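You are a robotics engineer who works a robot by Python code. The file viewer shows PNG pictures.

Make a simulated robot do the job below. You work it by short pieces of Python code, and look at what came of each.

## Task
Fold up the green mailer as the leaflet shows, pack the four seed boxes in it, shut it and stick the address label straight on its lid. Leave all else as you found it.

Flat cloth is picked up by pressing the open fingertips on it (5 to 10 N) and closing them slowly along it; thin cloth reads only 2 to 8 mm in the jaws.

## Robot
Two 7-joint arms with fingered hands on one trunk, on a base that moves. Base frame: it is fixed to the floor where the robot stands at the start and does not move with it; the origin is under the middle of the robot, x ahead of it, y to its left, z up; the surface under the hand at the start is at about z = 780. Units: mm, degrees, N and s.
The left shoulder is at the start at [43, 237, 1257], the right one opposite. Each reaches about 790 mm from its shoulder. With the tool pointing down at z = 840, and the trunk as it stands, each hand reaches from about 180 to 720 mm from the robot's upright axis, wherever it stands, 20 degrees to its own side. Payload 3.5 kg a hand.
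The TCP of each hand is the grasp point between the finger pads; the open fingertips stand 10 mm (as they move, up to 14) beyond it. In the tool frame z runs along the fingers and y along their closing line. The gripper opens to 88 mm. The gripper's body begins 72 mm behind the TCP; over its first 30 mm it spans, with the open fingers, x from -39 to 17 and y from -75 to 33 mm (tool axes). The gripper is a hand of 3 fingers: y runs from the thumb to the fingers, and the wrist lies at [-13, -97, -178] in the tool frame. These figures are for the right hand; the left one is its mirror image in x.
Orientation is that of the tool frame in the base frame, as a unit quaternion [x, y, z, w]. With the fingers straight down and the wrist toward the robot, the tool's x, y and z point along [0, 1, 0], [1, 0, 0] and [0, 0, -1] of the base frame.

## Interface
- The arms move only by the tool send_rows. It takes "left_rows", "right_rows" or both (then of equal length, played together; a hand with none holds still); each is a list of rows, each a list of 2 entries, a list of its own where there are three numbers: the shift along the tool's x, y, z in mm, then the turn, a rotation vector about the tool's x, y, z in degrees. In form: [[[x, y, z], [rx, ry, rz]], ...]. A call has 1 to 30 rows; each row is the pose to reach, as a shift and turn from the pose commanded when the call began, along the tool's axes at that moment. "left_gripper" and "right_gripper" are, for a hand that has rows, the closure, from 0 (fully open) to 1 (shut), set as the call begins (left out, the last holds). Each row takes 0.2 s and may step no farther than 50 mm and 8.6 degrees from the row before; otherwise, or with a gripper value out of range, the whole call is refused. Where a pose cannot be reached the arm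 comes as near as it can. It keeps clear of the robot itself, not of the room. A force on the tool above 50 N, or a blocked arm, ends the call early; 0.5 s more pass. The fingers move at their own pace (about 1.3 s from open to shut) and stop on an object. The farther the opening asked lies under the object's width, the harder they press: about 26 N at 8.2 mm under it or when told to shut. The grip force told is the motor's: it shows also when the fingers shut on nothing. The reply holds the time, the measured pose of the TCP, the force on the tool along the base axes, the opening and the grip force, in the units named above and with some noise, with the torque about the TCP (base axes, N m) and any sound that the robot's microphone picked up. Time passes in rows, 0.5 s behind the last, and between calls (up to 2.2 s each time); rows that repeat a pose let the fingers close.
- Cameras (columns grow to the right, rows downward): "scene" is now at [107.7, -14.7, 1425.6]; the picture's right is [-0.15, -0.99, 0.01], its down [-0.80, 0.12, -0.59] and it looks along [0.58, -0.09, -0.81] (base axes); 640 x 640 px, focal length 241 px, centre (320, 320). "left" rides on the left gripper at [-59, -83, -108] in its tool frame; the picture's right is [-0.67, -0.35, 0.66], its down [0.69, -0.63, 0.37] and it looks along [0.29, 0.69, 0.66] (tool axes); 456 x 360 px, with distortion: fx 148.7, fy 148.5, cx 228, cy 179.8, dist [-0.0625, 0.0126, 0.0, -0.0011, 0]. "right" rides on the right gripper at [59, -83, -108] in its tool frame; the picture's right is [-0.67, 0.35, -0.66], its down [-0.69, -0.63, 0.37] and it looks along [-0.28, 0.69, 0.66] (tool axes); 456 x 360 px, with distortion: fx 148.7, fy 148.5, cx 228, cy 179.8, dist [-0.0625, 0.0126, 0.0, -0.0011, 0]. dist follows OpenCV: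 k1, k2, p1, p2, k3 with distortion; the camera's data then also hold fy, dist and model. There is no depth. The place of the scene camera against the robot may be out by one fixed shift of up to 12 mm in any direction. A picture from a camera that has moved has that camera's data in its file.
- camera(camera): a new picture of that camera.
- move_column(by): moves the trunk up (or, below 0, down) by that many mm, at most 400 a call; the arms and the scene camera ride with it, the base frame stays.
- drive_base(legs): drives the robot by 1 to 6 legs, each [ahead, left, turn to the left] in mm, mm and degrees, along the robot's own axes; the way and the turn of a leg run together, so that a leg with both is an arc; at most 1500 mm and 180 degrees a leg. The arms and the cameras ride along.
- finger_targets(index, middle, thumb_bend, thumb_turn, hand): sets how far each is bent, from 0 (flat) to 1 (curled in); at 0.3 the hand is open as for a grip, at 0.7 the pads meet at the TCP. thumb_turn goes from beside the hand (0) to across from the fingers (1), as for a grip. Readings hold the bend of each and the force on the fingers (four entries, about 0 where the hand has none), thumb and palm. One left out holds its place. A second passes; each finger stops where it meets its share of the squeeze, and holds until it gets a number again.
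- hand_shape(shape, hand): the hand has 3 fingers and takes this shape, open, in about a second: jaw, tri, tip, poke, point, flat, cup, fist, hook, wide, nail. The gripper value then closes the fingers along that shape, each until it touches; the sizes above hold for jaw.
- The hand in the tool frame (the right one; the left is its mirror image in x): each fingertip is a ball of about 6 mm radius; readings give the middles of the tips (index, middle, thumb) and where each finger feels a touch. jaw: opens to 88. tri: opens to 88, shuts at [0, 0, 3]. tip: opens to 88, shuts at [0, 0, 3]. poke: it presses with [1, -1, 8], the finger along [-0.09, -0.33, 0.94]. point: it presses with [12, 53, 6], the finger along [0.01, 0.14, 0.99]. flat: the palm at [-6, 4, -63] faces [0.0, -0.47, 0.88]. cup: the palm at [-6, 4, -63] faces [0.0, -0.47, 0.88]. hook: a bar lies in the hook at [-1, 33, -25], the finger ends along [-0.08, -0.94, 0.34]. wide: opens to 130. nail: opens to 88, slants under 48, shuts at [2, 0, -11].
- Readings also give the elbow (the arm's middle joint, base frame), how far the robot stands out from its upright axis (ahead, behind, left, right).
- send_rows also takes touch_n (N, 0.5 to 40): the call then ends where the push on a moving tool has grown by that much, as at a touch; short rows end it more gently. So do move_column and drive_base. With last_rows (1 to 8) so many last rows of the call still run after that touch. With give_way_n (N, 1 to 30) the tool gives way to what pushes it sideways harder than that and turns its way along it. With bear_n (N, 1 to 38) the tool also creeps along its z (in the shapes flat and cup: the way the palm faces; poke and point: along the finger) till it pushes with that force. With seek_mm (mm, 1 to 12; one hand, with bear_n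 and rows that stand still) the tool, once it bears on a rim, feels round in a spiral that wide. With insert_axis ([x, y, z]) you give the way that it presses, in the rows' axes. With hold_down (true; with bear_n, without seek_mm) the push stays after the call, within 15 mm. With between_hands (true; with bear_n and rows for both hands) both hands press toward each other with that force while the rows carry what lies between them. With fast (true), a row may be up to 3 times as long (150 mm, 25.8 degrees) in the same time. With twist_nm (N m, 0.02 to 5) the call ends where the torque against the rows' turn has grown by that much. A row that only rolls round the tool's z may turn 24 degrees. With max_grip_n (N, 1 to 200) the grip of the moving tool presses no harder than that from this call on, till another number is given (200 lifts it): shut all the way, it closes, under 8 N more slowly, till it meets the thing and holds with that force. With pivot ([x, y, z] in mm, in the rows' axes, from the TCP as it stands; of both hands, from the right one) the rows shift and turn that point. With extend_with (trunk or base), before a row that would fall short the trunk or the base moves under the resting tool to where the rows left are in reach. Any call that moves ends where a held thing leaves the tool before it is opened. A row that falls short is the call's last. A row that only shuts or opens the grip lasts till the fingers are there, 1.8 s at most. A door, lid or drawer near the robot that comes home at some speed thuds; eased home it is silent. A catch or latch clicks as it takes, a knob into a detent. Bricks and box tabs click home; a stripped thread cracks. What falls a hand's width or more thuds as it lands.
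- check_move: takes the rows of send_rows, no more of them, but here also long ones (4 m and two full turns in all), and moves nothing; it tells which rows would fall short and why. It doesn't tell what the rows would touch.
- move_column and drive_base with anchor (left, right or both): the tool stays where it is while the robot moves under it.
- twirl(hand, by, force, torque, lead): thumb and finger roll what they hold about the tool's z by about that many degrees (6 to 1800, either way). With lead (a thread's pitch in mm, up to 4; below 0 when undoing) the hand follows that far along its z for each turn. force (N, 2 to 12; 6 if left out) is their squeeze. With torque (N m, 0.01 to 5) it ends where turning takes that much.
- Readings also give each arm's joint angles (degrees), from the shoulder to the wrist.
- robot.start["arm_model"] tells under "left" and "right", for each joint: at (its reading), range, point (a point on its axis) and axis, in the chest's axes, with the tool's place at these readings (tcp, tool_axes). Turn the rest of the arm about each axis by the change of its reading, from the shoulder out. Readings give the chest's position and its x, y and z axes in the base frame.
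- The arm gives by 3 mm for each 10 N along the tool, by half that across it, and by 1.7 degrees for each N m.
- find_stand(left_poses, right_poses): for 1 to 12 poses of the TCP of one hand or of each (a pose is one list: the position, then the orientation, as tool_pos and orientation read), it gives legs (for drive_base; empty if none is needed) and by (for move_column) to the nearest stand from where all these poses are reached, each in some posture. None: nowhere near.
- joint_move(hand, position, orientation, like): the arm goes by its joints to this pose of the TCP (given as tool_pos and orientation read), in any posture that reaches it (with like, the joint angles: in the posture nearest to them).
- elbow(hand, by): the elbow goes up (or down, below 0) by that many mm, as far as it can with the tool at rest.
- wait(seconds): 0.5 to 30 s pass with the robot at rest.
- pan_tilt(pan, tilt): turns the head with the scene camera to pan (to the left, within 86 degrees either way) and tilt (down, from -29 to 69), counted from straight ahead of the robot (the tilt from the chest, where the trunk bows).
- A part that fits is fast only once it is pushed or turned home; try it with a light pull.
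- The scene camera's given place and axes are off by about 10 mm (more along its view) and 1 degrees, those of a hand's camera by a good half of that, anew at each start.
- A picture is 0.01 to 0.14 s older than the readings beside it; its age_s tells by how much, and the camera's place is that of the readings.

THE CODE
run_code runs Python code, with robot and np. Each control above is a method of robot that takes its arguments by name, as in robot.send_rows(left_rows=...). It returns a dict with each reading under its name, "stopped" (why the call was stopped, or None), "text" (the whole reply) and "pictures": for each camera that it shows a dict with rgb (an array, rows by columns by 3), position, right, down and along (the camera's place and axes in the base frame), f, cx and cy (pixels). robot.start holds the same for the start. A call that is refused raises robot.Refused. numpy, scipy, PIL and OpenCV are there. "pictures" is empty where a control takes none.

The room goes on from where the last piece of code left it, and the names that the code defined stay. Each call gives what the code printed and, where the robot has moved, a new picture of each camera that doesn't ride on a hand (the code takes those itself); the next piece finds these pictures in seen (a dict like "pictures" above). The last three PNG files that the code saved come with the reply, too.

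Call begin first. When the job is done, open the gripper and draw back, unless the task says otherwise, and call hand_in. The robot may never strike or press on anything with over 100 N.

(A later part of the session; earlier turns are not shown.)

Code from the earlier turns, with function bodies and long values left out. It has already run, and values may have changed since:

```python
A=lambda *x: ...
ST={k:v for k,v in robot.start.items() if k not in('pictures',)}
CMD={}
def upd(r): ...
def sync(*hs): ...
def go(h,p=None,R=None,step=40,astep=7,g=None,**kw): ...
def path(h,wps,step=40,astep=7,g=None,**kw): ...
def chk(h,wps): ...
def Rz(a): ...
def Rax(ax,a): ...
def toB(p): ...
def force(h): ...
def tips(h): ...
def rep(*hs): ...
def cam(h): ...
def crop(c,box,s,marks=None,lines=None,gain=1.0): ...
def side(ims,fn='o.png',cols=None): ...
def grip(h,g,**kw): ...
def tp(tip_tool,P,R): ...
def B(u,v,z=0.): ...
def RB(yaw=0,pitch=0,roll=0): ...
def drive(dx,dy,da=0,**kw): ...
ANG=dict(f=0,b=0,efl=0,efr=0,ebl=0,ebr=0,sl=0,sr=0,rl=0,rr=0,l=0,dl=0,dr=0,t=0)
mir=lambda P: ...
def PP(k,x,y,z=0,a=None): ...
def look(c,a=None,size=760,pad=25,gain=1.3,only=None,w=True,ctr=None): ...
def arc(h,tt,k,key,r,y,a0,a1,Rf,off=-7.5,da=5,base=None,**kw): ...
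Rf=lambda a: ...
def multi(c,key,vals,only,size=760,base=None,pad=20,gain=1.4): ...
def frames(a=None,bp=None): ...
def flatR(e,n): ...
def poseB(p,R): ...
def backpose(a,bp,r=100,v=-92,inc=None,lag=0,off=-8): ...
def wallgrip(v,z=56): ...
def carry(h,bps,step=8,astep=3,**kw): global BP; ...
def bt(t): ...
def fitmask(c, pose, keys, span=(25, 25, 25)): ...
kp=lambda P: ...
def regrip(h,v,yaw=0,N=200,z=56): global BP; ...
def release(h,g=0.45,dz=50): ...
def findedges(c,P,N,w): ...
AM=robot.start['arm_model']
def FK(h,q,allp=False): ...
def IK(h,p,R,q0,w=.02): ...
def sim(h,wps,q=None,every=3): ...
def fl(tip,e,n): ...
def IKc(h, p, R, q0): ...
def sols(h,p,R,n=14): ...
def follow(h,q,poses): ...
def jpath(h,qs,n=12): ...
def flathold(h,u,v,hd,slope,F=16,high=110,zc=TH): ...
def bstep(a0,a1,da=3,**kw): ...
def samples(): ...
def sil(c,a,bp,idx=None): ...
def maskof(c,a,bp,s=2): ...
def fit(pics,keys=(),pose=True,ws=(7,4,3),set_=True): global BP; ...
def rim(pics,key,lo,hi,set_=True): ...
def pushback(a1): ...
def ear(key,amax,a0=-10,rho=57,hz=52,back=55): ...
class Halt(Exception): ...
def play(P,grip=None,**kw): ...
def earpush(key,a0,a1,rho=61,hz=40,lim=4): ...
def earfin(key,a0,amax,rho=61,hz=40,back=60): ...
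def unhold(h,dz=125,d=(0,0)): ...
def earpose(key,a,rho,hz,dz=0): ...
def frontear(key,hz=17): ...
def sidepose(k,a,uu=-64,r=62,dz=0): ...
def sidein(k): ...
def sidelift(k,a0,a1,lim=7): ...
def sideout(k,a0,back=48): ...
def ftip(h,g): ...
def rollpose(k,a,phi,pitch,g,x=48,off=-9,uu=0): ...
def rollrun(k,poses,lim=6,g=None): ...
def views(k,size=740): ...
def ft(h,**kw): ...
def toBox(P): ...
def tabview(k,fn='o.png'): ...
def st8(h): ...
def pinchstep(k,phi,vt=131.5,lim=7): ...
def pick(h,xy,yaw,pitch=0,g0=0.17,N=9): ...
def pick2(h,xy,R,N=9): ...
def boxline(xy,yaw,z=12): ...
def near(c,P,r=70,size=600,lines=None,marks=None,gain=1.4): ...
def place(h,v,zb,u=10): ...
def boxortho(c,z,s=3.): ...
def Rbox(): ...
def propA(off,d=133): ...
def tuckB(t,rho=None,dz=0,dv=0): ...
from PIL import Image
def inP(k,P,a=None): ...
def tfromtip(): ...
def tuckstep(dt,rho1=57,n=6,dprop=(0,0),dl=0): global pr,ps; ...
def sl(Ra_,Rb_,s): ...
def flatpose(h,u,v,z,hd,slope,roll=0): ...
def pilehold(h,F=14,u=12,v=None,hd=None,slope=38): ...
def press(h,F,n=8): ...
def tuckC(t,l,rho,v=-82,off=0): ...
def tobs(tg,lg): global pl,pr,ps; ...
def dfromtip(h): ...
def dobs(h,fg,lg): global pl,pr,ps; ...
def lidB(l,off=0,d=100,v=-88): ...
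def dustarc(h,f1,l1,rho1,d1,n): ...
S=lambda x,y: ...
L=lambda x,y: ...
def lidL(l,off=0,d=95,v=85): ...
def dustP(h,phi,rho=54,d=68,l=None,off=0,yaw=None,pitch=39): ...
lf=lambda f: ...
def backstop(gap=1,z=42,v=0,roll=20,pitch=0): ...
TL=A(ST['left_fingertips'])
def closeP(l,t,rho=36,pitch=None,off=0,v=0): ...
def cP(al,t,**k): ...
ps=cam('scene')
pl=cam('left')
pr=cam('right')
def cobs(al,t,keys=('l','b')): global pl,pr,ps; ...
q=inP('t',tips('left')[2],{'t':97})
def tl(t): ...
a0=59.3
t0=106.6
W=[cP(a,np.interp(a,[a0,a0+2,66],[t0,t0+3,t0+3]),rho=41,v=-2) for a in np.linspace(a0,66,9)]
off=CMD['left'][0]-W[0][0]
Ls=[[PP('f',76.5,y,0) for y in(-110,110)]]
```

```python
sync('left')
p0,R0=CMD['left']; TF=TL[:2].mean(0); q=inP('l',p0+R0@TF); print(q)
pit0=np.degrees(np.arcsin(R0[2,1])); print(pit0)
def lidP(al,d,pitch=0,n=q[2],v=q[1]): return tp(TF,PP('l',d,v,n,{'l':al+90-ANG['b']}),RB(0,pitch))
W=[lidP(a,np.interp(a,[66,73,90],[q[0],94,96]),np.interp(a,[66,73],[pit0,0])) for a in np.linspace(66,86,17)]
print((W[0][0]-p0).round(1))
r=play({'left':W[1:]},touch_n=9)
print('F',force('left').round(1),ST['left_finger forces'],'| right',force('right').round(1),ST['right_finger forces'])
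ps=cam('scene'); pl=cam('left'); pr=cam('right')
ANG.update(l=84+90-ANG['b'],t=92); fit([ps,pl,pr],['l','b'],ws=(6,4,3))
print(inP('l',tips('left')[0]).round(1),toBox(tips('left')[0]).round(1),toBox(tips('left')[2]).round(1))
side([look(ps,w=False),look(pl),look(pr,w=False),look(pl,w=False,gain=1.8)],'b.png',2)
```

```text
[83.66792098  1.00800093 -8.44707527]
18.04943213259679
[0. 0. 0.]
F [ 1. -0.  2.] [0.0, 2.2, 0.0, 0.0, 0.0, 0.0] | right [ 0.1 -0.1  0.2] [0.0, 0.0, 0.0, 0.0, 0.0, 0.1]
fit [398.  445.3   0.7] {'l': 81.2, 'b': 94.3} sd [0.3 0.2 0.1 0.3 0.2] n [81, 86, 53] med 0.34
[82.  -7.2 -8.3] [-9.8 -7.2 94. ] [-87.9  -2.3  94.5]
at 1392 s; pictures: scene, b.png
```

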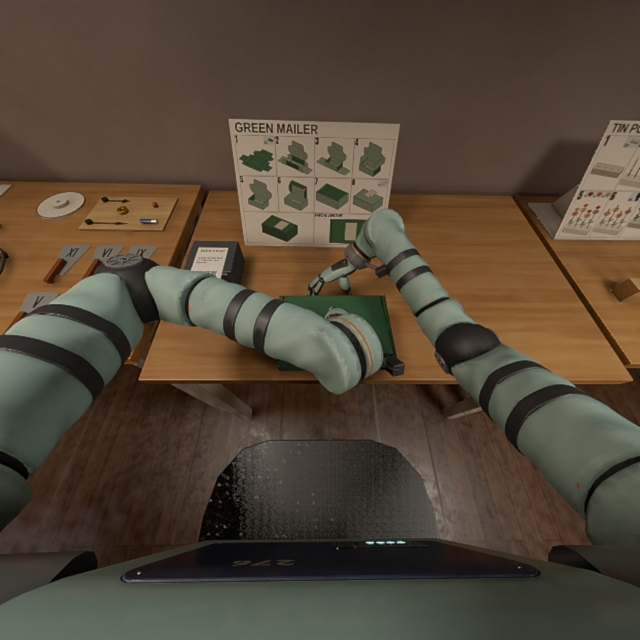

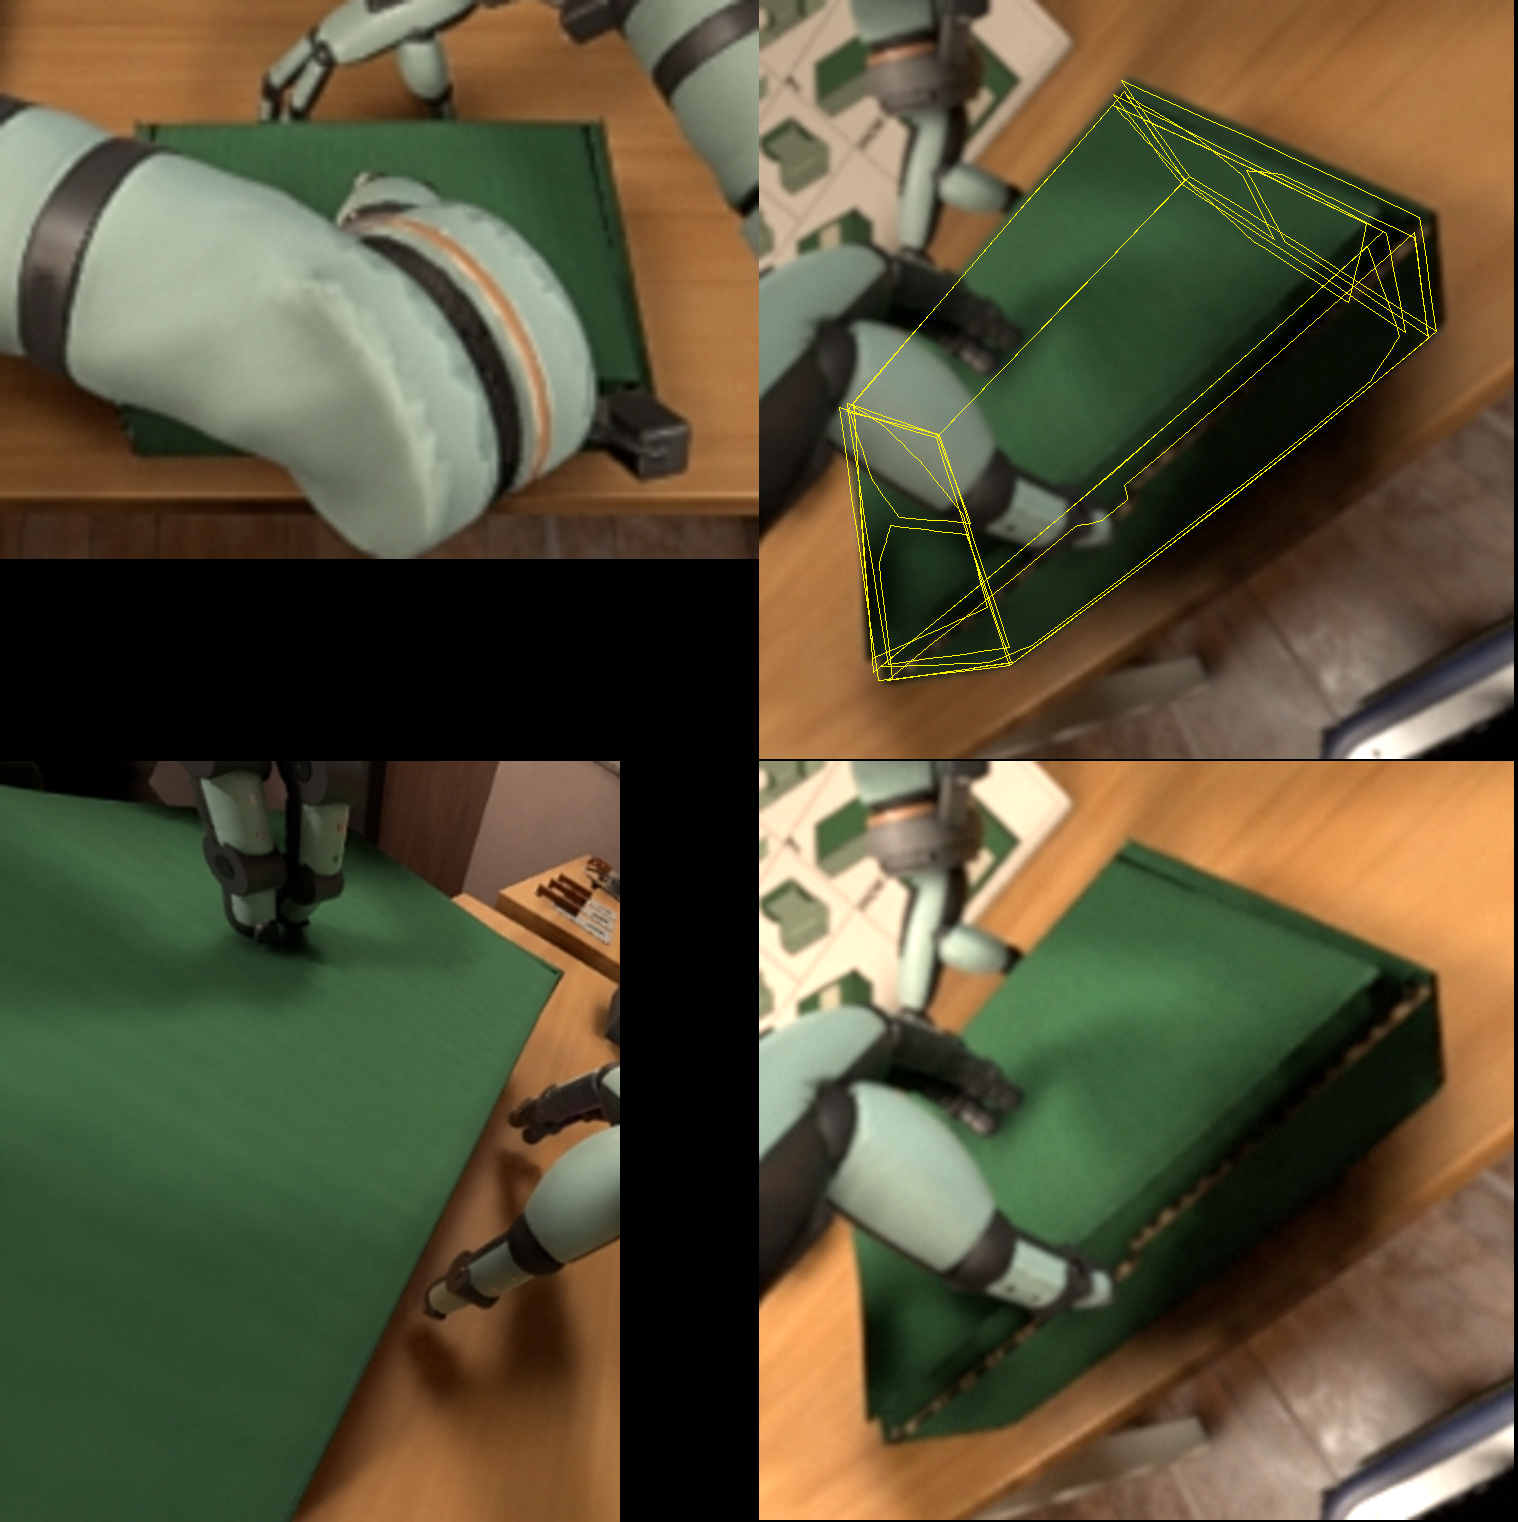

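```python
sync('left'); p0,R0=CMD['left']
R=RB(0,-4)
w=tp(TF,p0+R0@TF,R)
play({'left':[w]})
r=play({'left':[(w[0]+A(0,0,-z),R) for z in np.arange(1,13,1.)]},touch_n=5)
print('F',force('left').round(1),ST['left_finger forces'],[toBox(t).round(1).tolist() for t in tips('left')])
print(r['text'][-300:])
ps=cam('scene'); pl=cam('left'); pr=cam('right')
side([look(ps,w=False),look(pl,w=False,gain=1.8),look(pr,w=False)],'b.png',2)
```

```text
F [-0.3  1.1  4.5] [0.1, 4.2, 0.0, 0.0, 0.0, 0.0] [[-9.8, -6.2, 81.6], [-10.3, 7.0, 82.4], [-87.6, -1.9, 87.7]]
[340.0, -10.0]
trunk travel left (down, up): [-225.0, 230.0]
robot x, y, heading: [18.3, 19.7, -3.6]
stands out: [637.0, 264.0, 320.0, 307.0]
chest position: [31.9, 18.4, 1147.4]
chest axes: [[0.9876, -0.0636, -0.1435], [0.0642, 0.9979, 0.0001], [0.1432, -0.0093, 0.9896]]
head pan, tilt: [0.0, 52.0]
at 1396 s; pictures: scene, b.png
```

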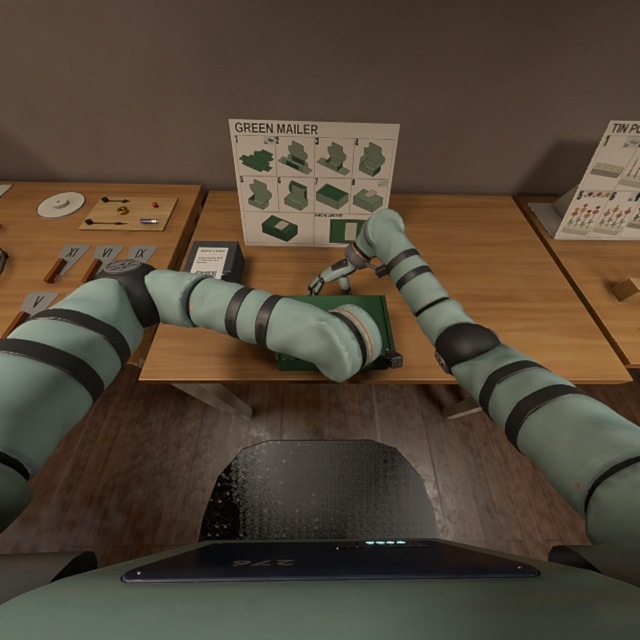

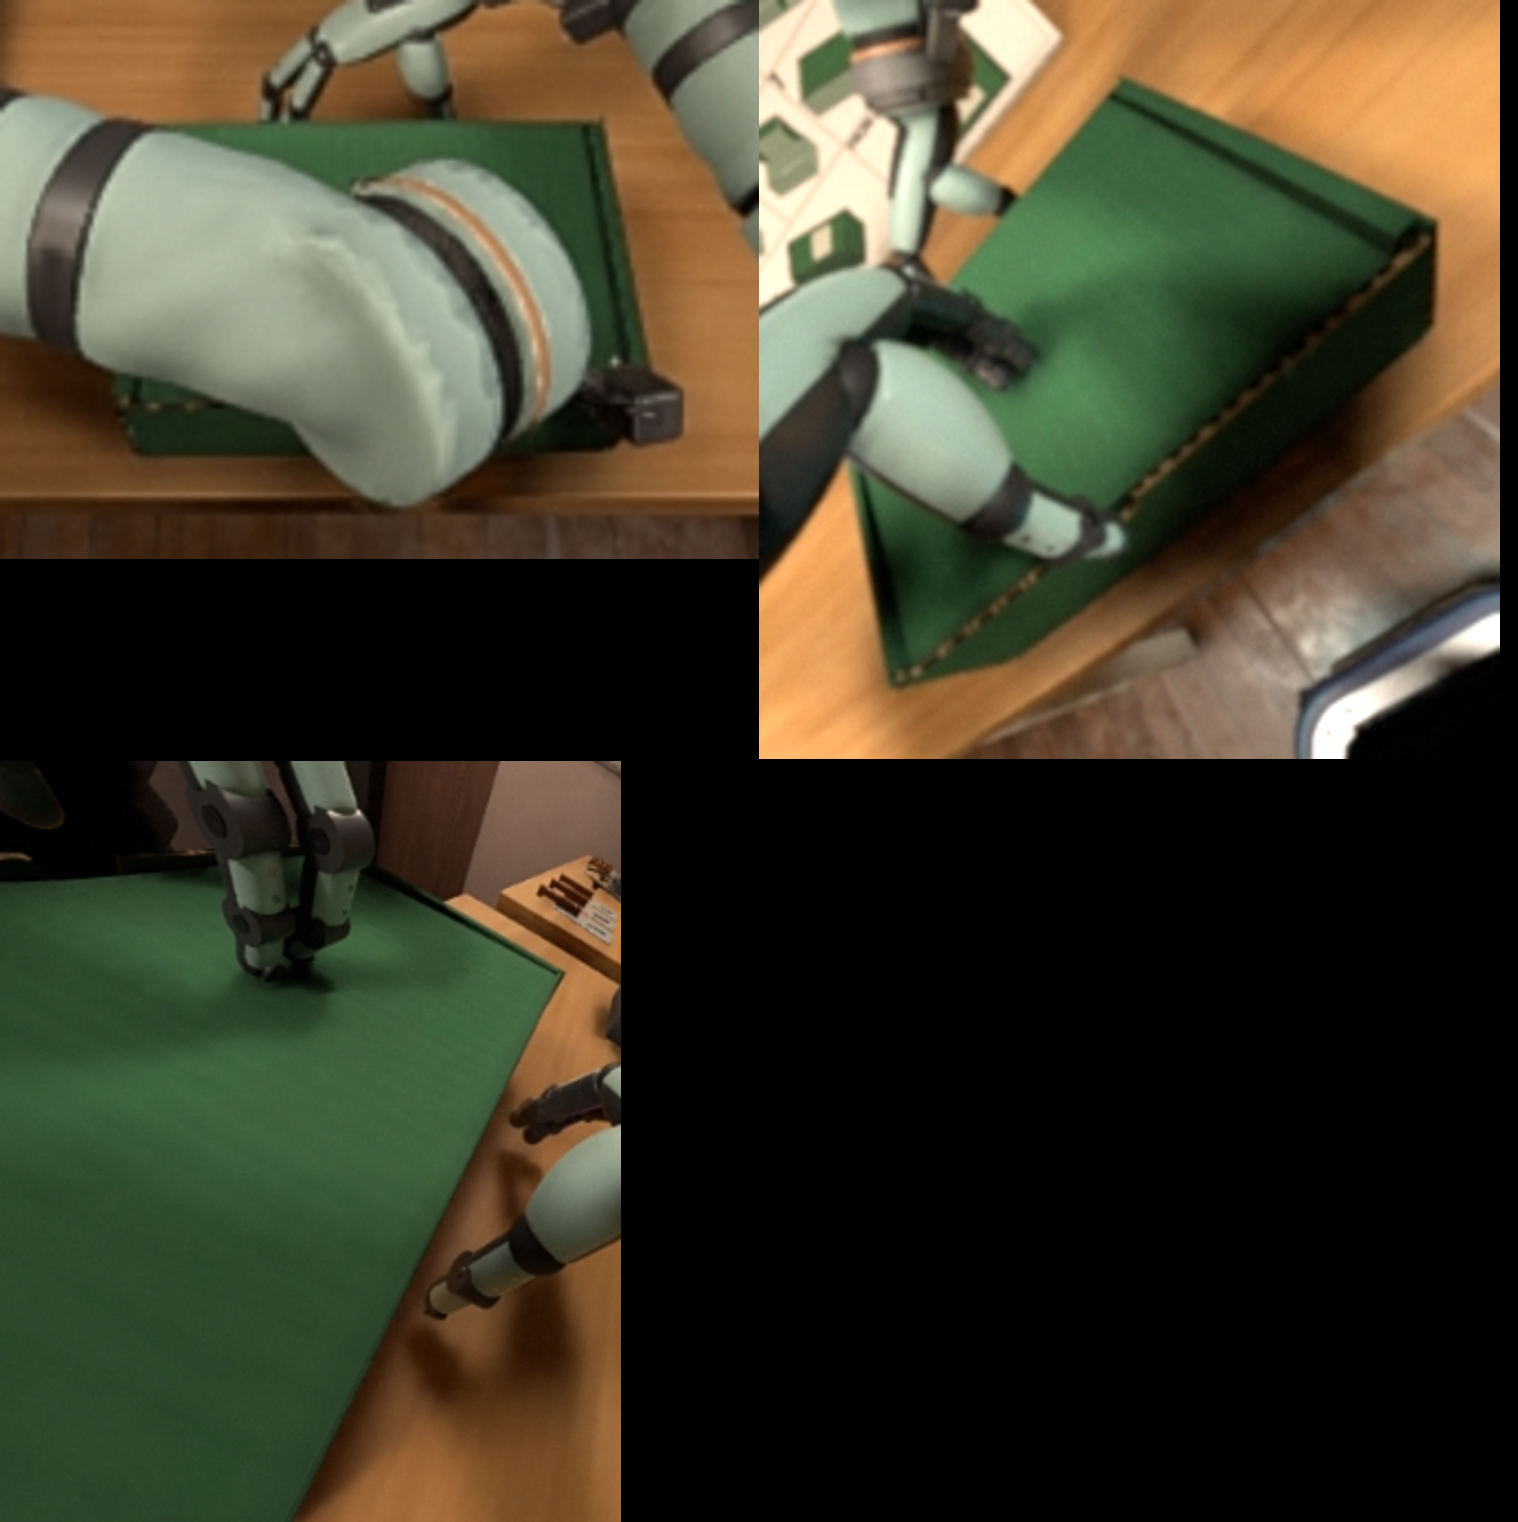

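```python
sync('left'); p0,R0=CMD['left']
for z in(2,4,6,8,10,13,16,20):
    play({'left':[(p0+A(0,0,z),R0)]*2})
    print(z,toBox(tips('left')[0]).round(1)[2],toBox(tips('left')[1]).round(1)[2],ST['left_finger forces'],force('left').round(1))
    if z>=8 and max(ST['left_finger forces'][:2])<0.15: break
pl=cam('left'); pr=cam('right')
side([look(pl,w=False,gain=1.8),look(pr,w=False)],'b.png',2)
```

```text
2 84.2 84.1 [0.0, 2.2, 0.0, 0.1, 0.1, 0.0] [-0.   0.6  2.3]
4 86.0 85.9 [0.1, 0.0, 0.0, 0.0, 0.0, 0.0] [-0.1  0.5 -0.5]
6 86.6 86.5 [0.1, 0.1, 0.0, 0.0, 0.1, 0.0] [0.5 0.4 0.1]
8 89.6 89.4 [0.1, 0.1, 0.0, 0.0, 0.1, 0.0] [-0.1  0.6 -0.1]
at 1398 s; pictures: scene, b.png
```

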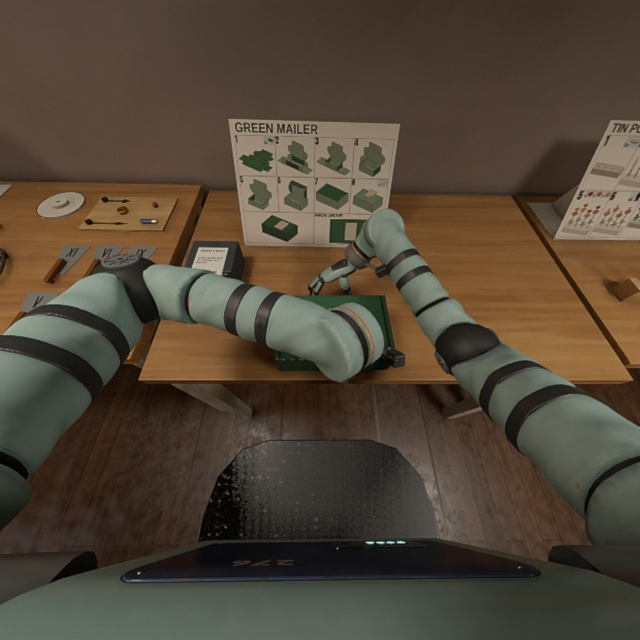

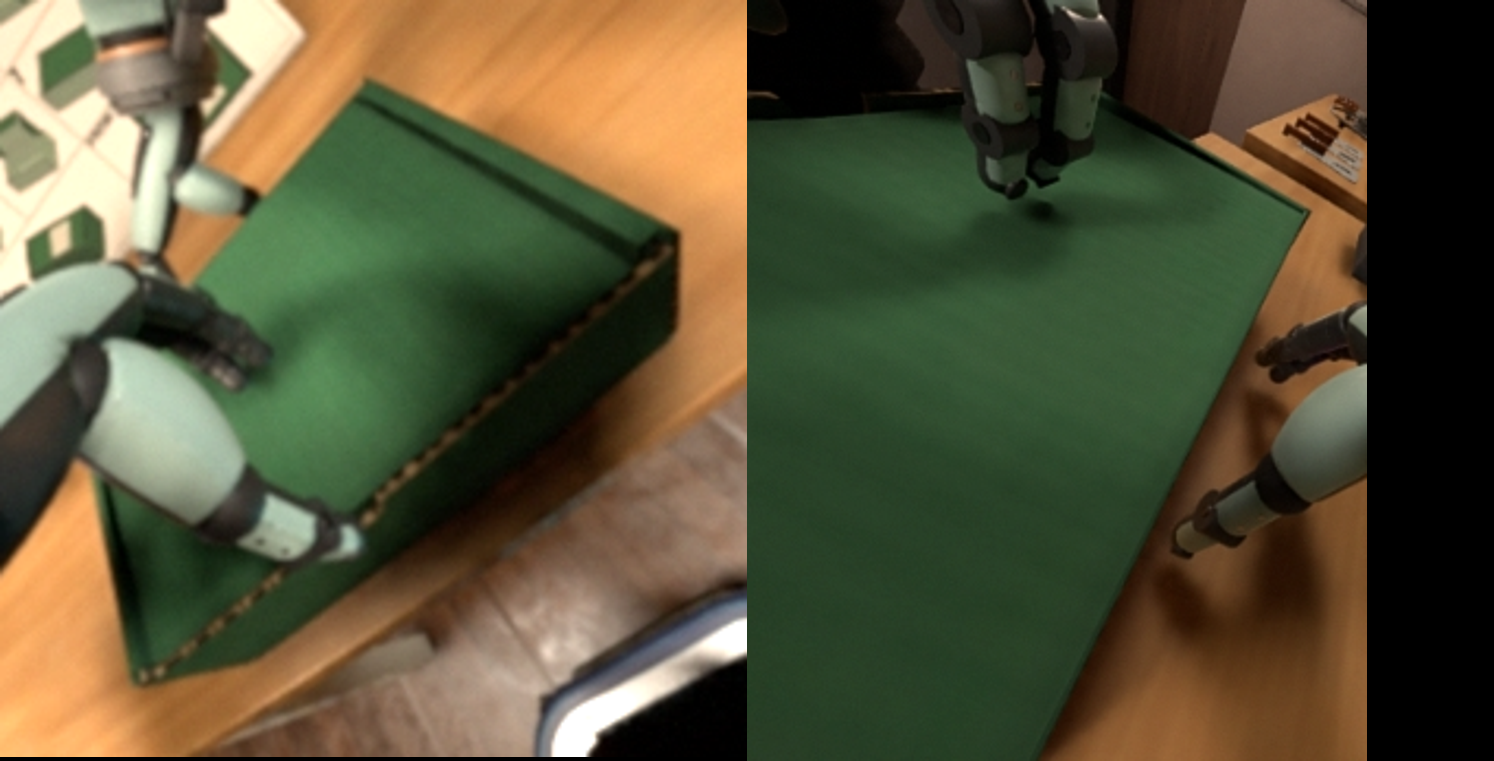

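```python
sync('left','right')
p0,R0=CMD['left']
path('left',[(p0+A(0,0,40),R0),(B(-20,130,160),RB(-25,0)),(A(420,680,940),RB(-45,5))],step=25)
p,R=CMD['right']
path('right',[(p+A(25,0,10),R),(p+A(40,-60,60),R),(B(130,-200,130),RB(84,0,15)),(B(30,-250,160),RB(60,0,0))],step=25)
ps=cam('scene'); pl=cam('left'); pr=cam('right')
ANG.update(l=88.5,b=94,t=90,dl=91,dr=91); fit([ps,pl,pr],[],ws=(6,4,3)); rim([ps,pl,pr],'f',80,95,False)
side([look(ps,w=False),look(pl,w=False,gain=1.6),look(pr,w=False,gain=1.6),look(ps)],'b.png',2)
PSc,PLc,PRc=ps,pl,pr
```

```text
fit [398.4 444.7   0.9] {} sd [0.1 0.2 0.1] n [180, 116, 162] med 0.67
rim f 87.0 [(86.5, 0.084), (90.0, 0.038), (89.5, 0.05)]
at 1405 s; pictures: scene, b.png
```

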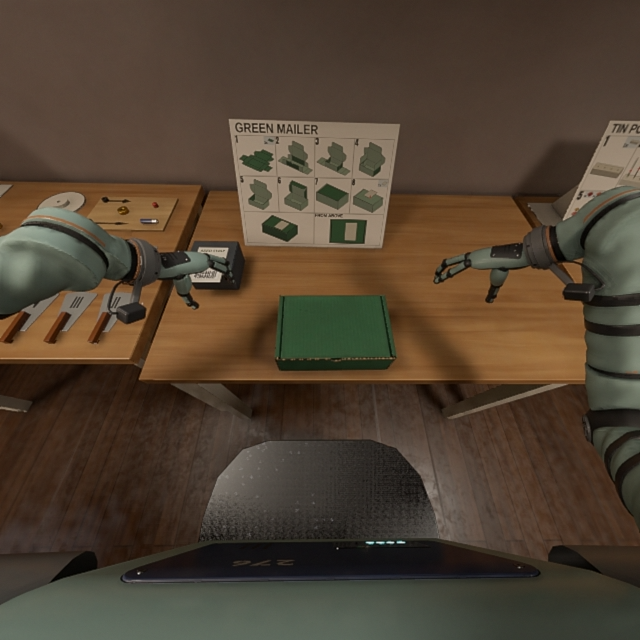

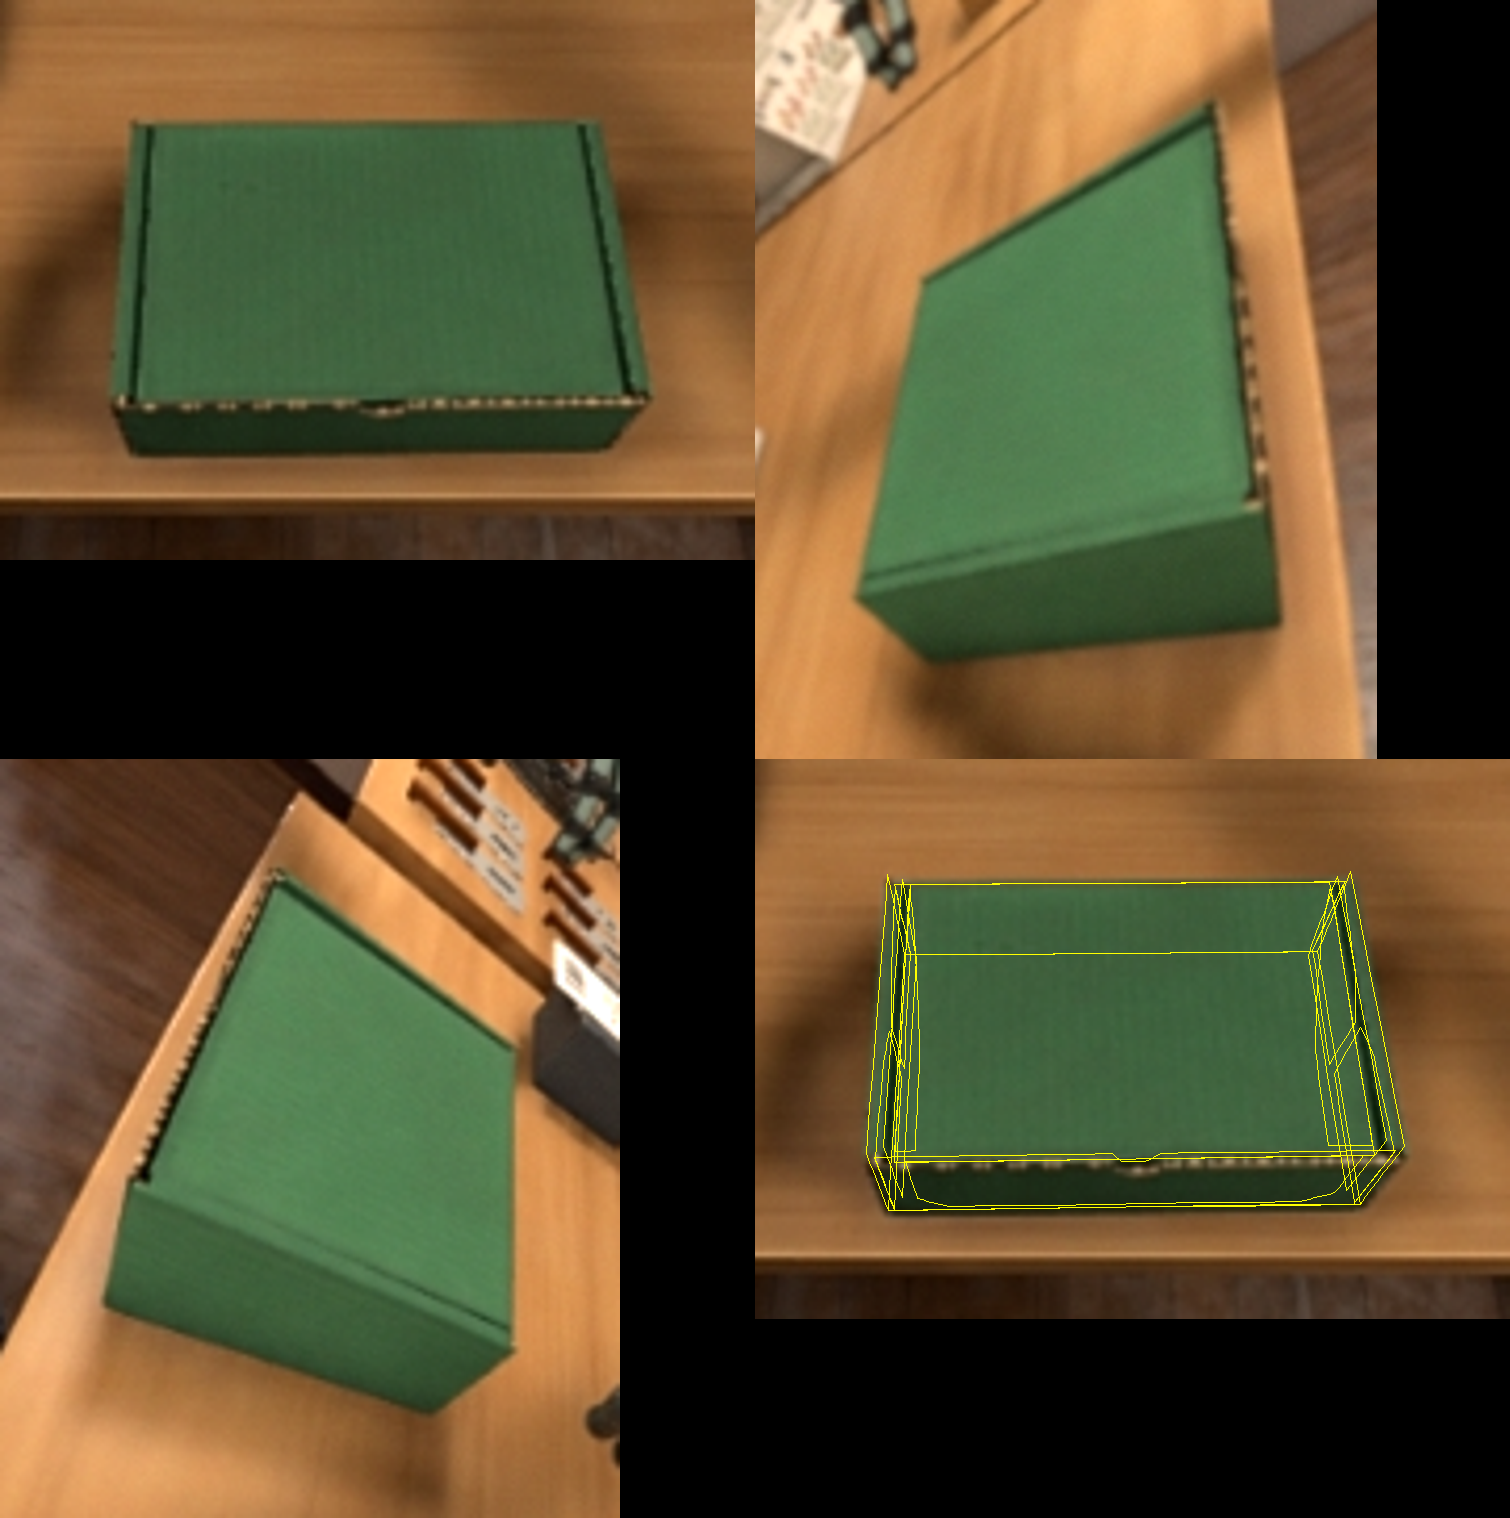

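```python
print([(j['range']) for j in robot.start['arm_model']['left']['joints']] if 'joints' in robot.start['arm_model']['left'] else robot.start['arm_model']['left'].keys())
side([crop(ps,(315,170,400,255),9),crop(ps,(240,170,325,255),9)],'b.png')
```

```text
dict_keys(['at', 'range', 'point', 'axis', 'slides', 'tcp', 'tool_axes'])
at 1405 s; pictures: b.png
```

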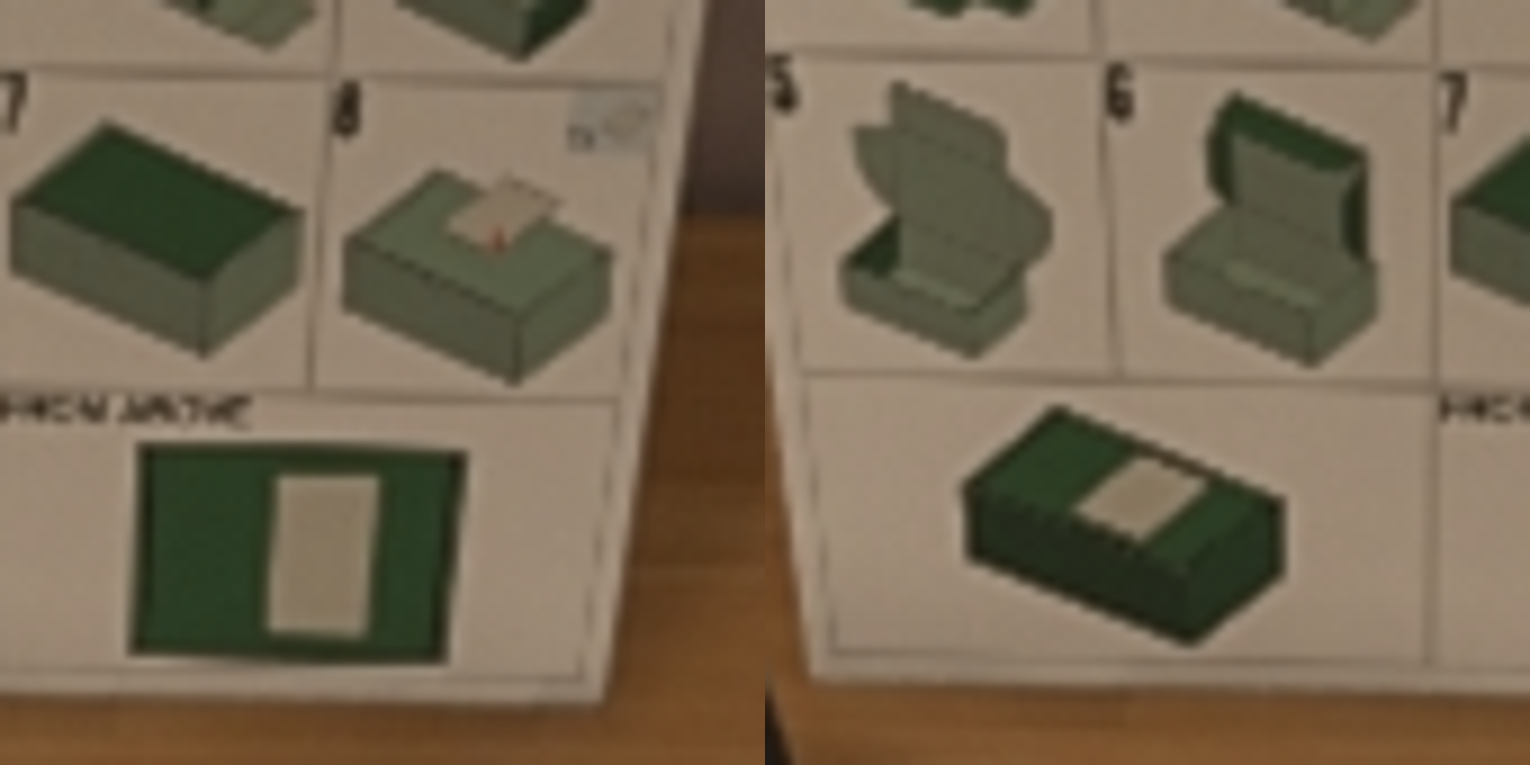

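```python
print(AM['left']['range'])
def UP(yaw=0,tilt=0): return Rz(yaw)@Rax([0,1,0],tilt)@np.array([[0,0,1],[-1,0,0],[0,-1,0]],float)
print(UP(),np.linalg.det(UP()))
for dx,dy in[(0,0),(80,0),(150,0),(100,-100),(100,-200)]:
    for nm,p,R in[('pick',A(521,750,858),UP()),('place',A(355,428,885),UP(0,15))]:
        ss=sols('left',p+A(dx,dy,0),R,10)
        print((dx,dy),nm,[np.round(s).astype(int).tolist() for s in ss])
rep('left')
```

```text
[[-66.0, 170.0], [-23.0, 147.0], [-147.0, 147.0], [2.0, 144.0], [-164.0, 164.0], [-164.0, 164.0], [-172.0, 172.0]]
[[ 0.  0.  1.]
 [-1.  0.  0.]
 [ 0. -1.  0.]] 1.0
(0, 0) pick [[37, 65, -56, 119, 24, -69, -80], [10, 16, -4, 117, 163, 76, -7], [18, -23, 27, 118, 23, -79, 171]]
(0, 0) place [[77, 11, -85, 117, 85, -140, -11], [3, -22, -52, 114, -6, -118, -109], [110, 7, -106, 116, -157, 101, 111], [18, -12, -55, 115, 94, 137, -7]]
(80, 0) pick [[23, 19, -5, 100, 27, -71, -144], [53, 61, -67, 101, 28, -59, -83], [34, -20, 36, 101, 16, -73, 168]]
(80, 0) place [[35, -7, -47, 105, 114, 133, 3], [31, -10, -45, 105, 24, -129, -87], [118, 10, -115, 106, -144, 78, 114]]
(150, 0) pick [[40, -5, 26, 82, 160, 66, -34], [58, 52, -64, 83, 33, -50, -96], [37, 27, -16, 82, 29, -62, -137]]
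(150, 0) place [[41, -9, -37, 93, 25, -119, -93], [98, 18, -98, 94, 74, -89, -43], [51, 2, -48, 93, 138, 122, 20], [93, 18, -93, 94, -164, 94, 79]]
(100, -100) pick [[81, 48, -99, 95, 33, -65, -57], [35, 22, -27, 94, 20, -75, -117], [31, 11, -15, 93, 154, 74, 7]]
(100, -100) place [[109, -2, -103, 80, -144, 85, 93], [50, -18, -48, 79, 124, 121, 20], [70, -6, -67, 80, 58, -121, -53]]
(100, -200) pick [[38, 4, -26, 85, 143, 78, 18], [40, 9, -31, 85, 11, -79, -112], [107, 20, -133, 86, -164, 57, 121]]
(100, -200) place []
t=1404.9 stopped=None
 left p=[419.9 681.6 940.3] z=[ 0.07 -0.06 -1.  ] y=[ 0.71 -0.69  0.09] F=[ 0.5 -0.1 -0.1] gap=65.1 grip=0.1 ff=[0.1, 0.0, 0.1, 0.1, 0.0, 0.0] J=[37, 76, -30, 130, 87, -63, 33]
    tips=[[445.2, 651.1, 940.4], [454.1, 660.7, 940.3], [392.3, 708.5, 934.5]]
at 1405 s; pictures: none, as the robot has not moved
```

```python
drive(-80,0)
go('left',A(400,720,1000),RB(-30,10),step=30)
grip('left',0.55)
pre=A(420,750,960)
q,e=IKc('left',pre,UP(),[30,35,-30,110,25,-70,-115]); print(q.round(),e, ST['left_joint angles'])
r=upd(robot.joint_move(hand='left',position=toB(pre).tolist(),orientation=poseB(pre,UP())[3:],like=q.tolist())); sync()
rep('left'); print(ST['left_elbow'],ST['left_fingertips'])
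pl=cam('left'); Image.fromarray(np.asarray(pl['rgb'])).resize((1140,900),Image.LANCZOS).save('l.png')
```

```text
robot (array([-92.3, 477. ]), 0.0)
[  21.   47.  -15.  132.   46.  -95. -107.] 0.005340012968352357 [43.0, 79.1, -26.4, 122.8, 87.2, -65.1, 43.1]
t=1412.0 stopped=None
 left p=[420.3 749.1 960.8] z=[ 1. -0. -0.] y=[-0.  0. -1.] F=[-0.8  1.   0.2] gap=39.3 grip=0.1 ff=[0.1, 0.0, 0.1, 0.0, 0.0, 0.0] J=[26, 61, -26, 133, 47, -90, -94]
    tips=[[423.0, 753.8, 934.9], [424.0, 740.2, 935.7], [422.2, 748.4, 986.5]]
[131.9, 499.7, 1003.0] [[-4.6, 25.9, 2.7], [9.0, 25.1, 3.7], [0.5, -25.7, 1.9]]
at 1412 s; pictures: scene, l.png
```

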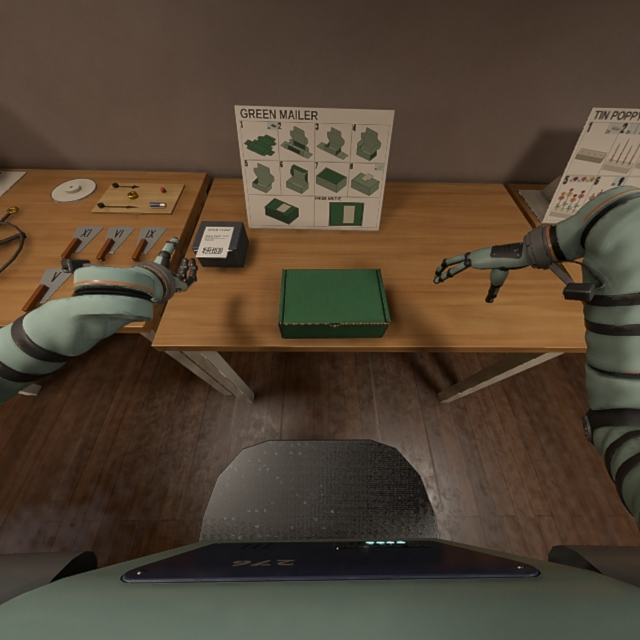

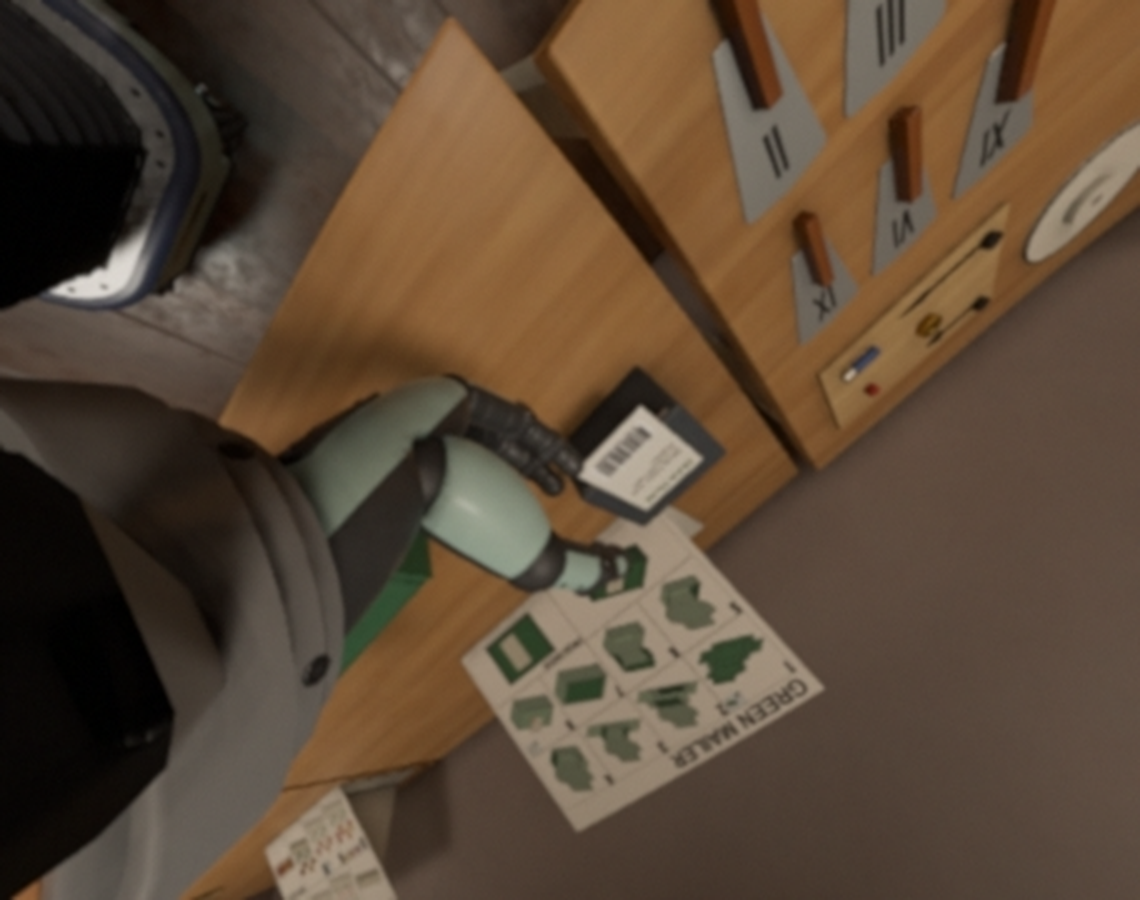

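```python
LV=[pl]
for P,R in[(A(560,660,935),UP(0,0)),(A(470,690,870),UP(0,0)),(A(465,750,858),UP(0,0))]:
    r=chk('left',[(P,R)])
    if P[2]<900 and CMD['left'][0][0]>500: go('left',A(470,680,925),UP(),step=20)
    go('left',P,R,step=20); upd(robot.wait(seconds=0.5)); LV.append(cam('left'))
C0=A(566,750,859)
Lq=[[A(508.5,711,859),A(510,790,858),A(623,790,860),A(623,711,860),A(508.5,711,859)]]
side([near(c,C0,r_,750,Lq,gain=1.1) for c,r_ in zip(LV,(50,75,75,75))],'b.png',2)
```

```text
every row is in reach
left fingertips at the last pose, as now bent (base frame): [[605.0, 171.0, 909.0], [604.0, 157.0, 910.0], [604.0, 166.0, 961.0]]
every row is in reach
left fingertips at the last pose, as now bent (base frame): [[518.0, 206.0, 842.0], [518.0, 192.0, 843.0], [517.0, 201.0, 894.0]]
every row is in reach
left fingertips at the last pose, as now bent (base frame): [[518.0, 267.0, 834.0], [517.0, 253.0, 835.0], [516.0, 262.0, 886.0]]
at 1419 s; pictures: scene, b.png
```

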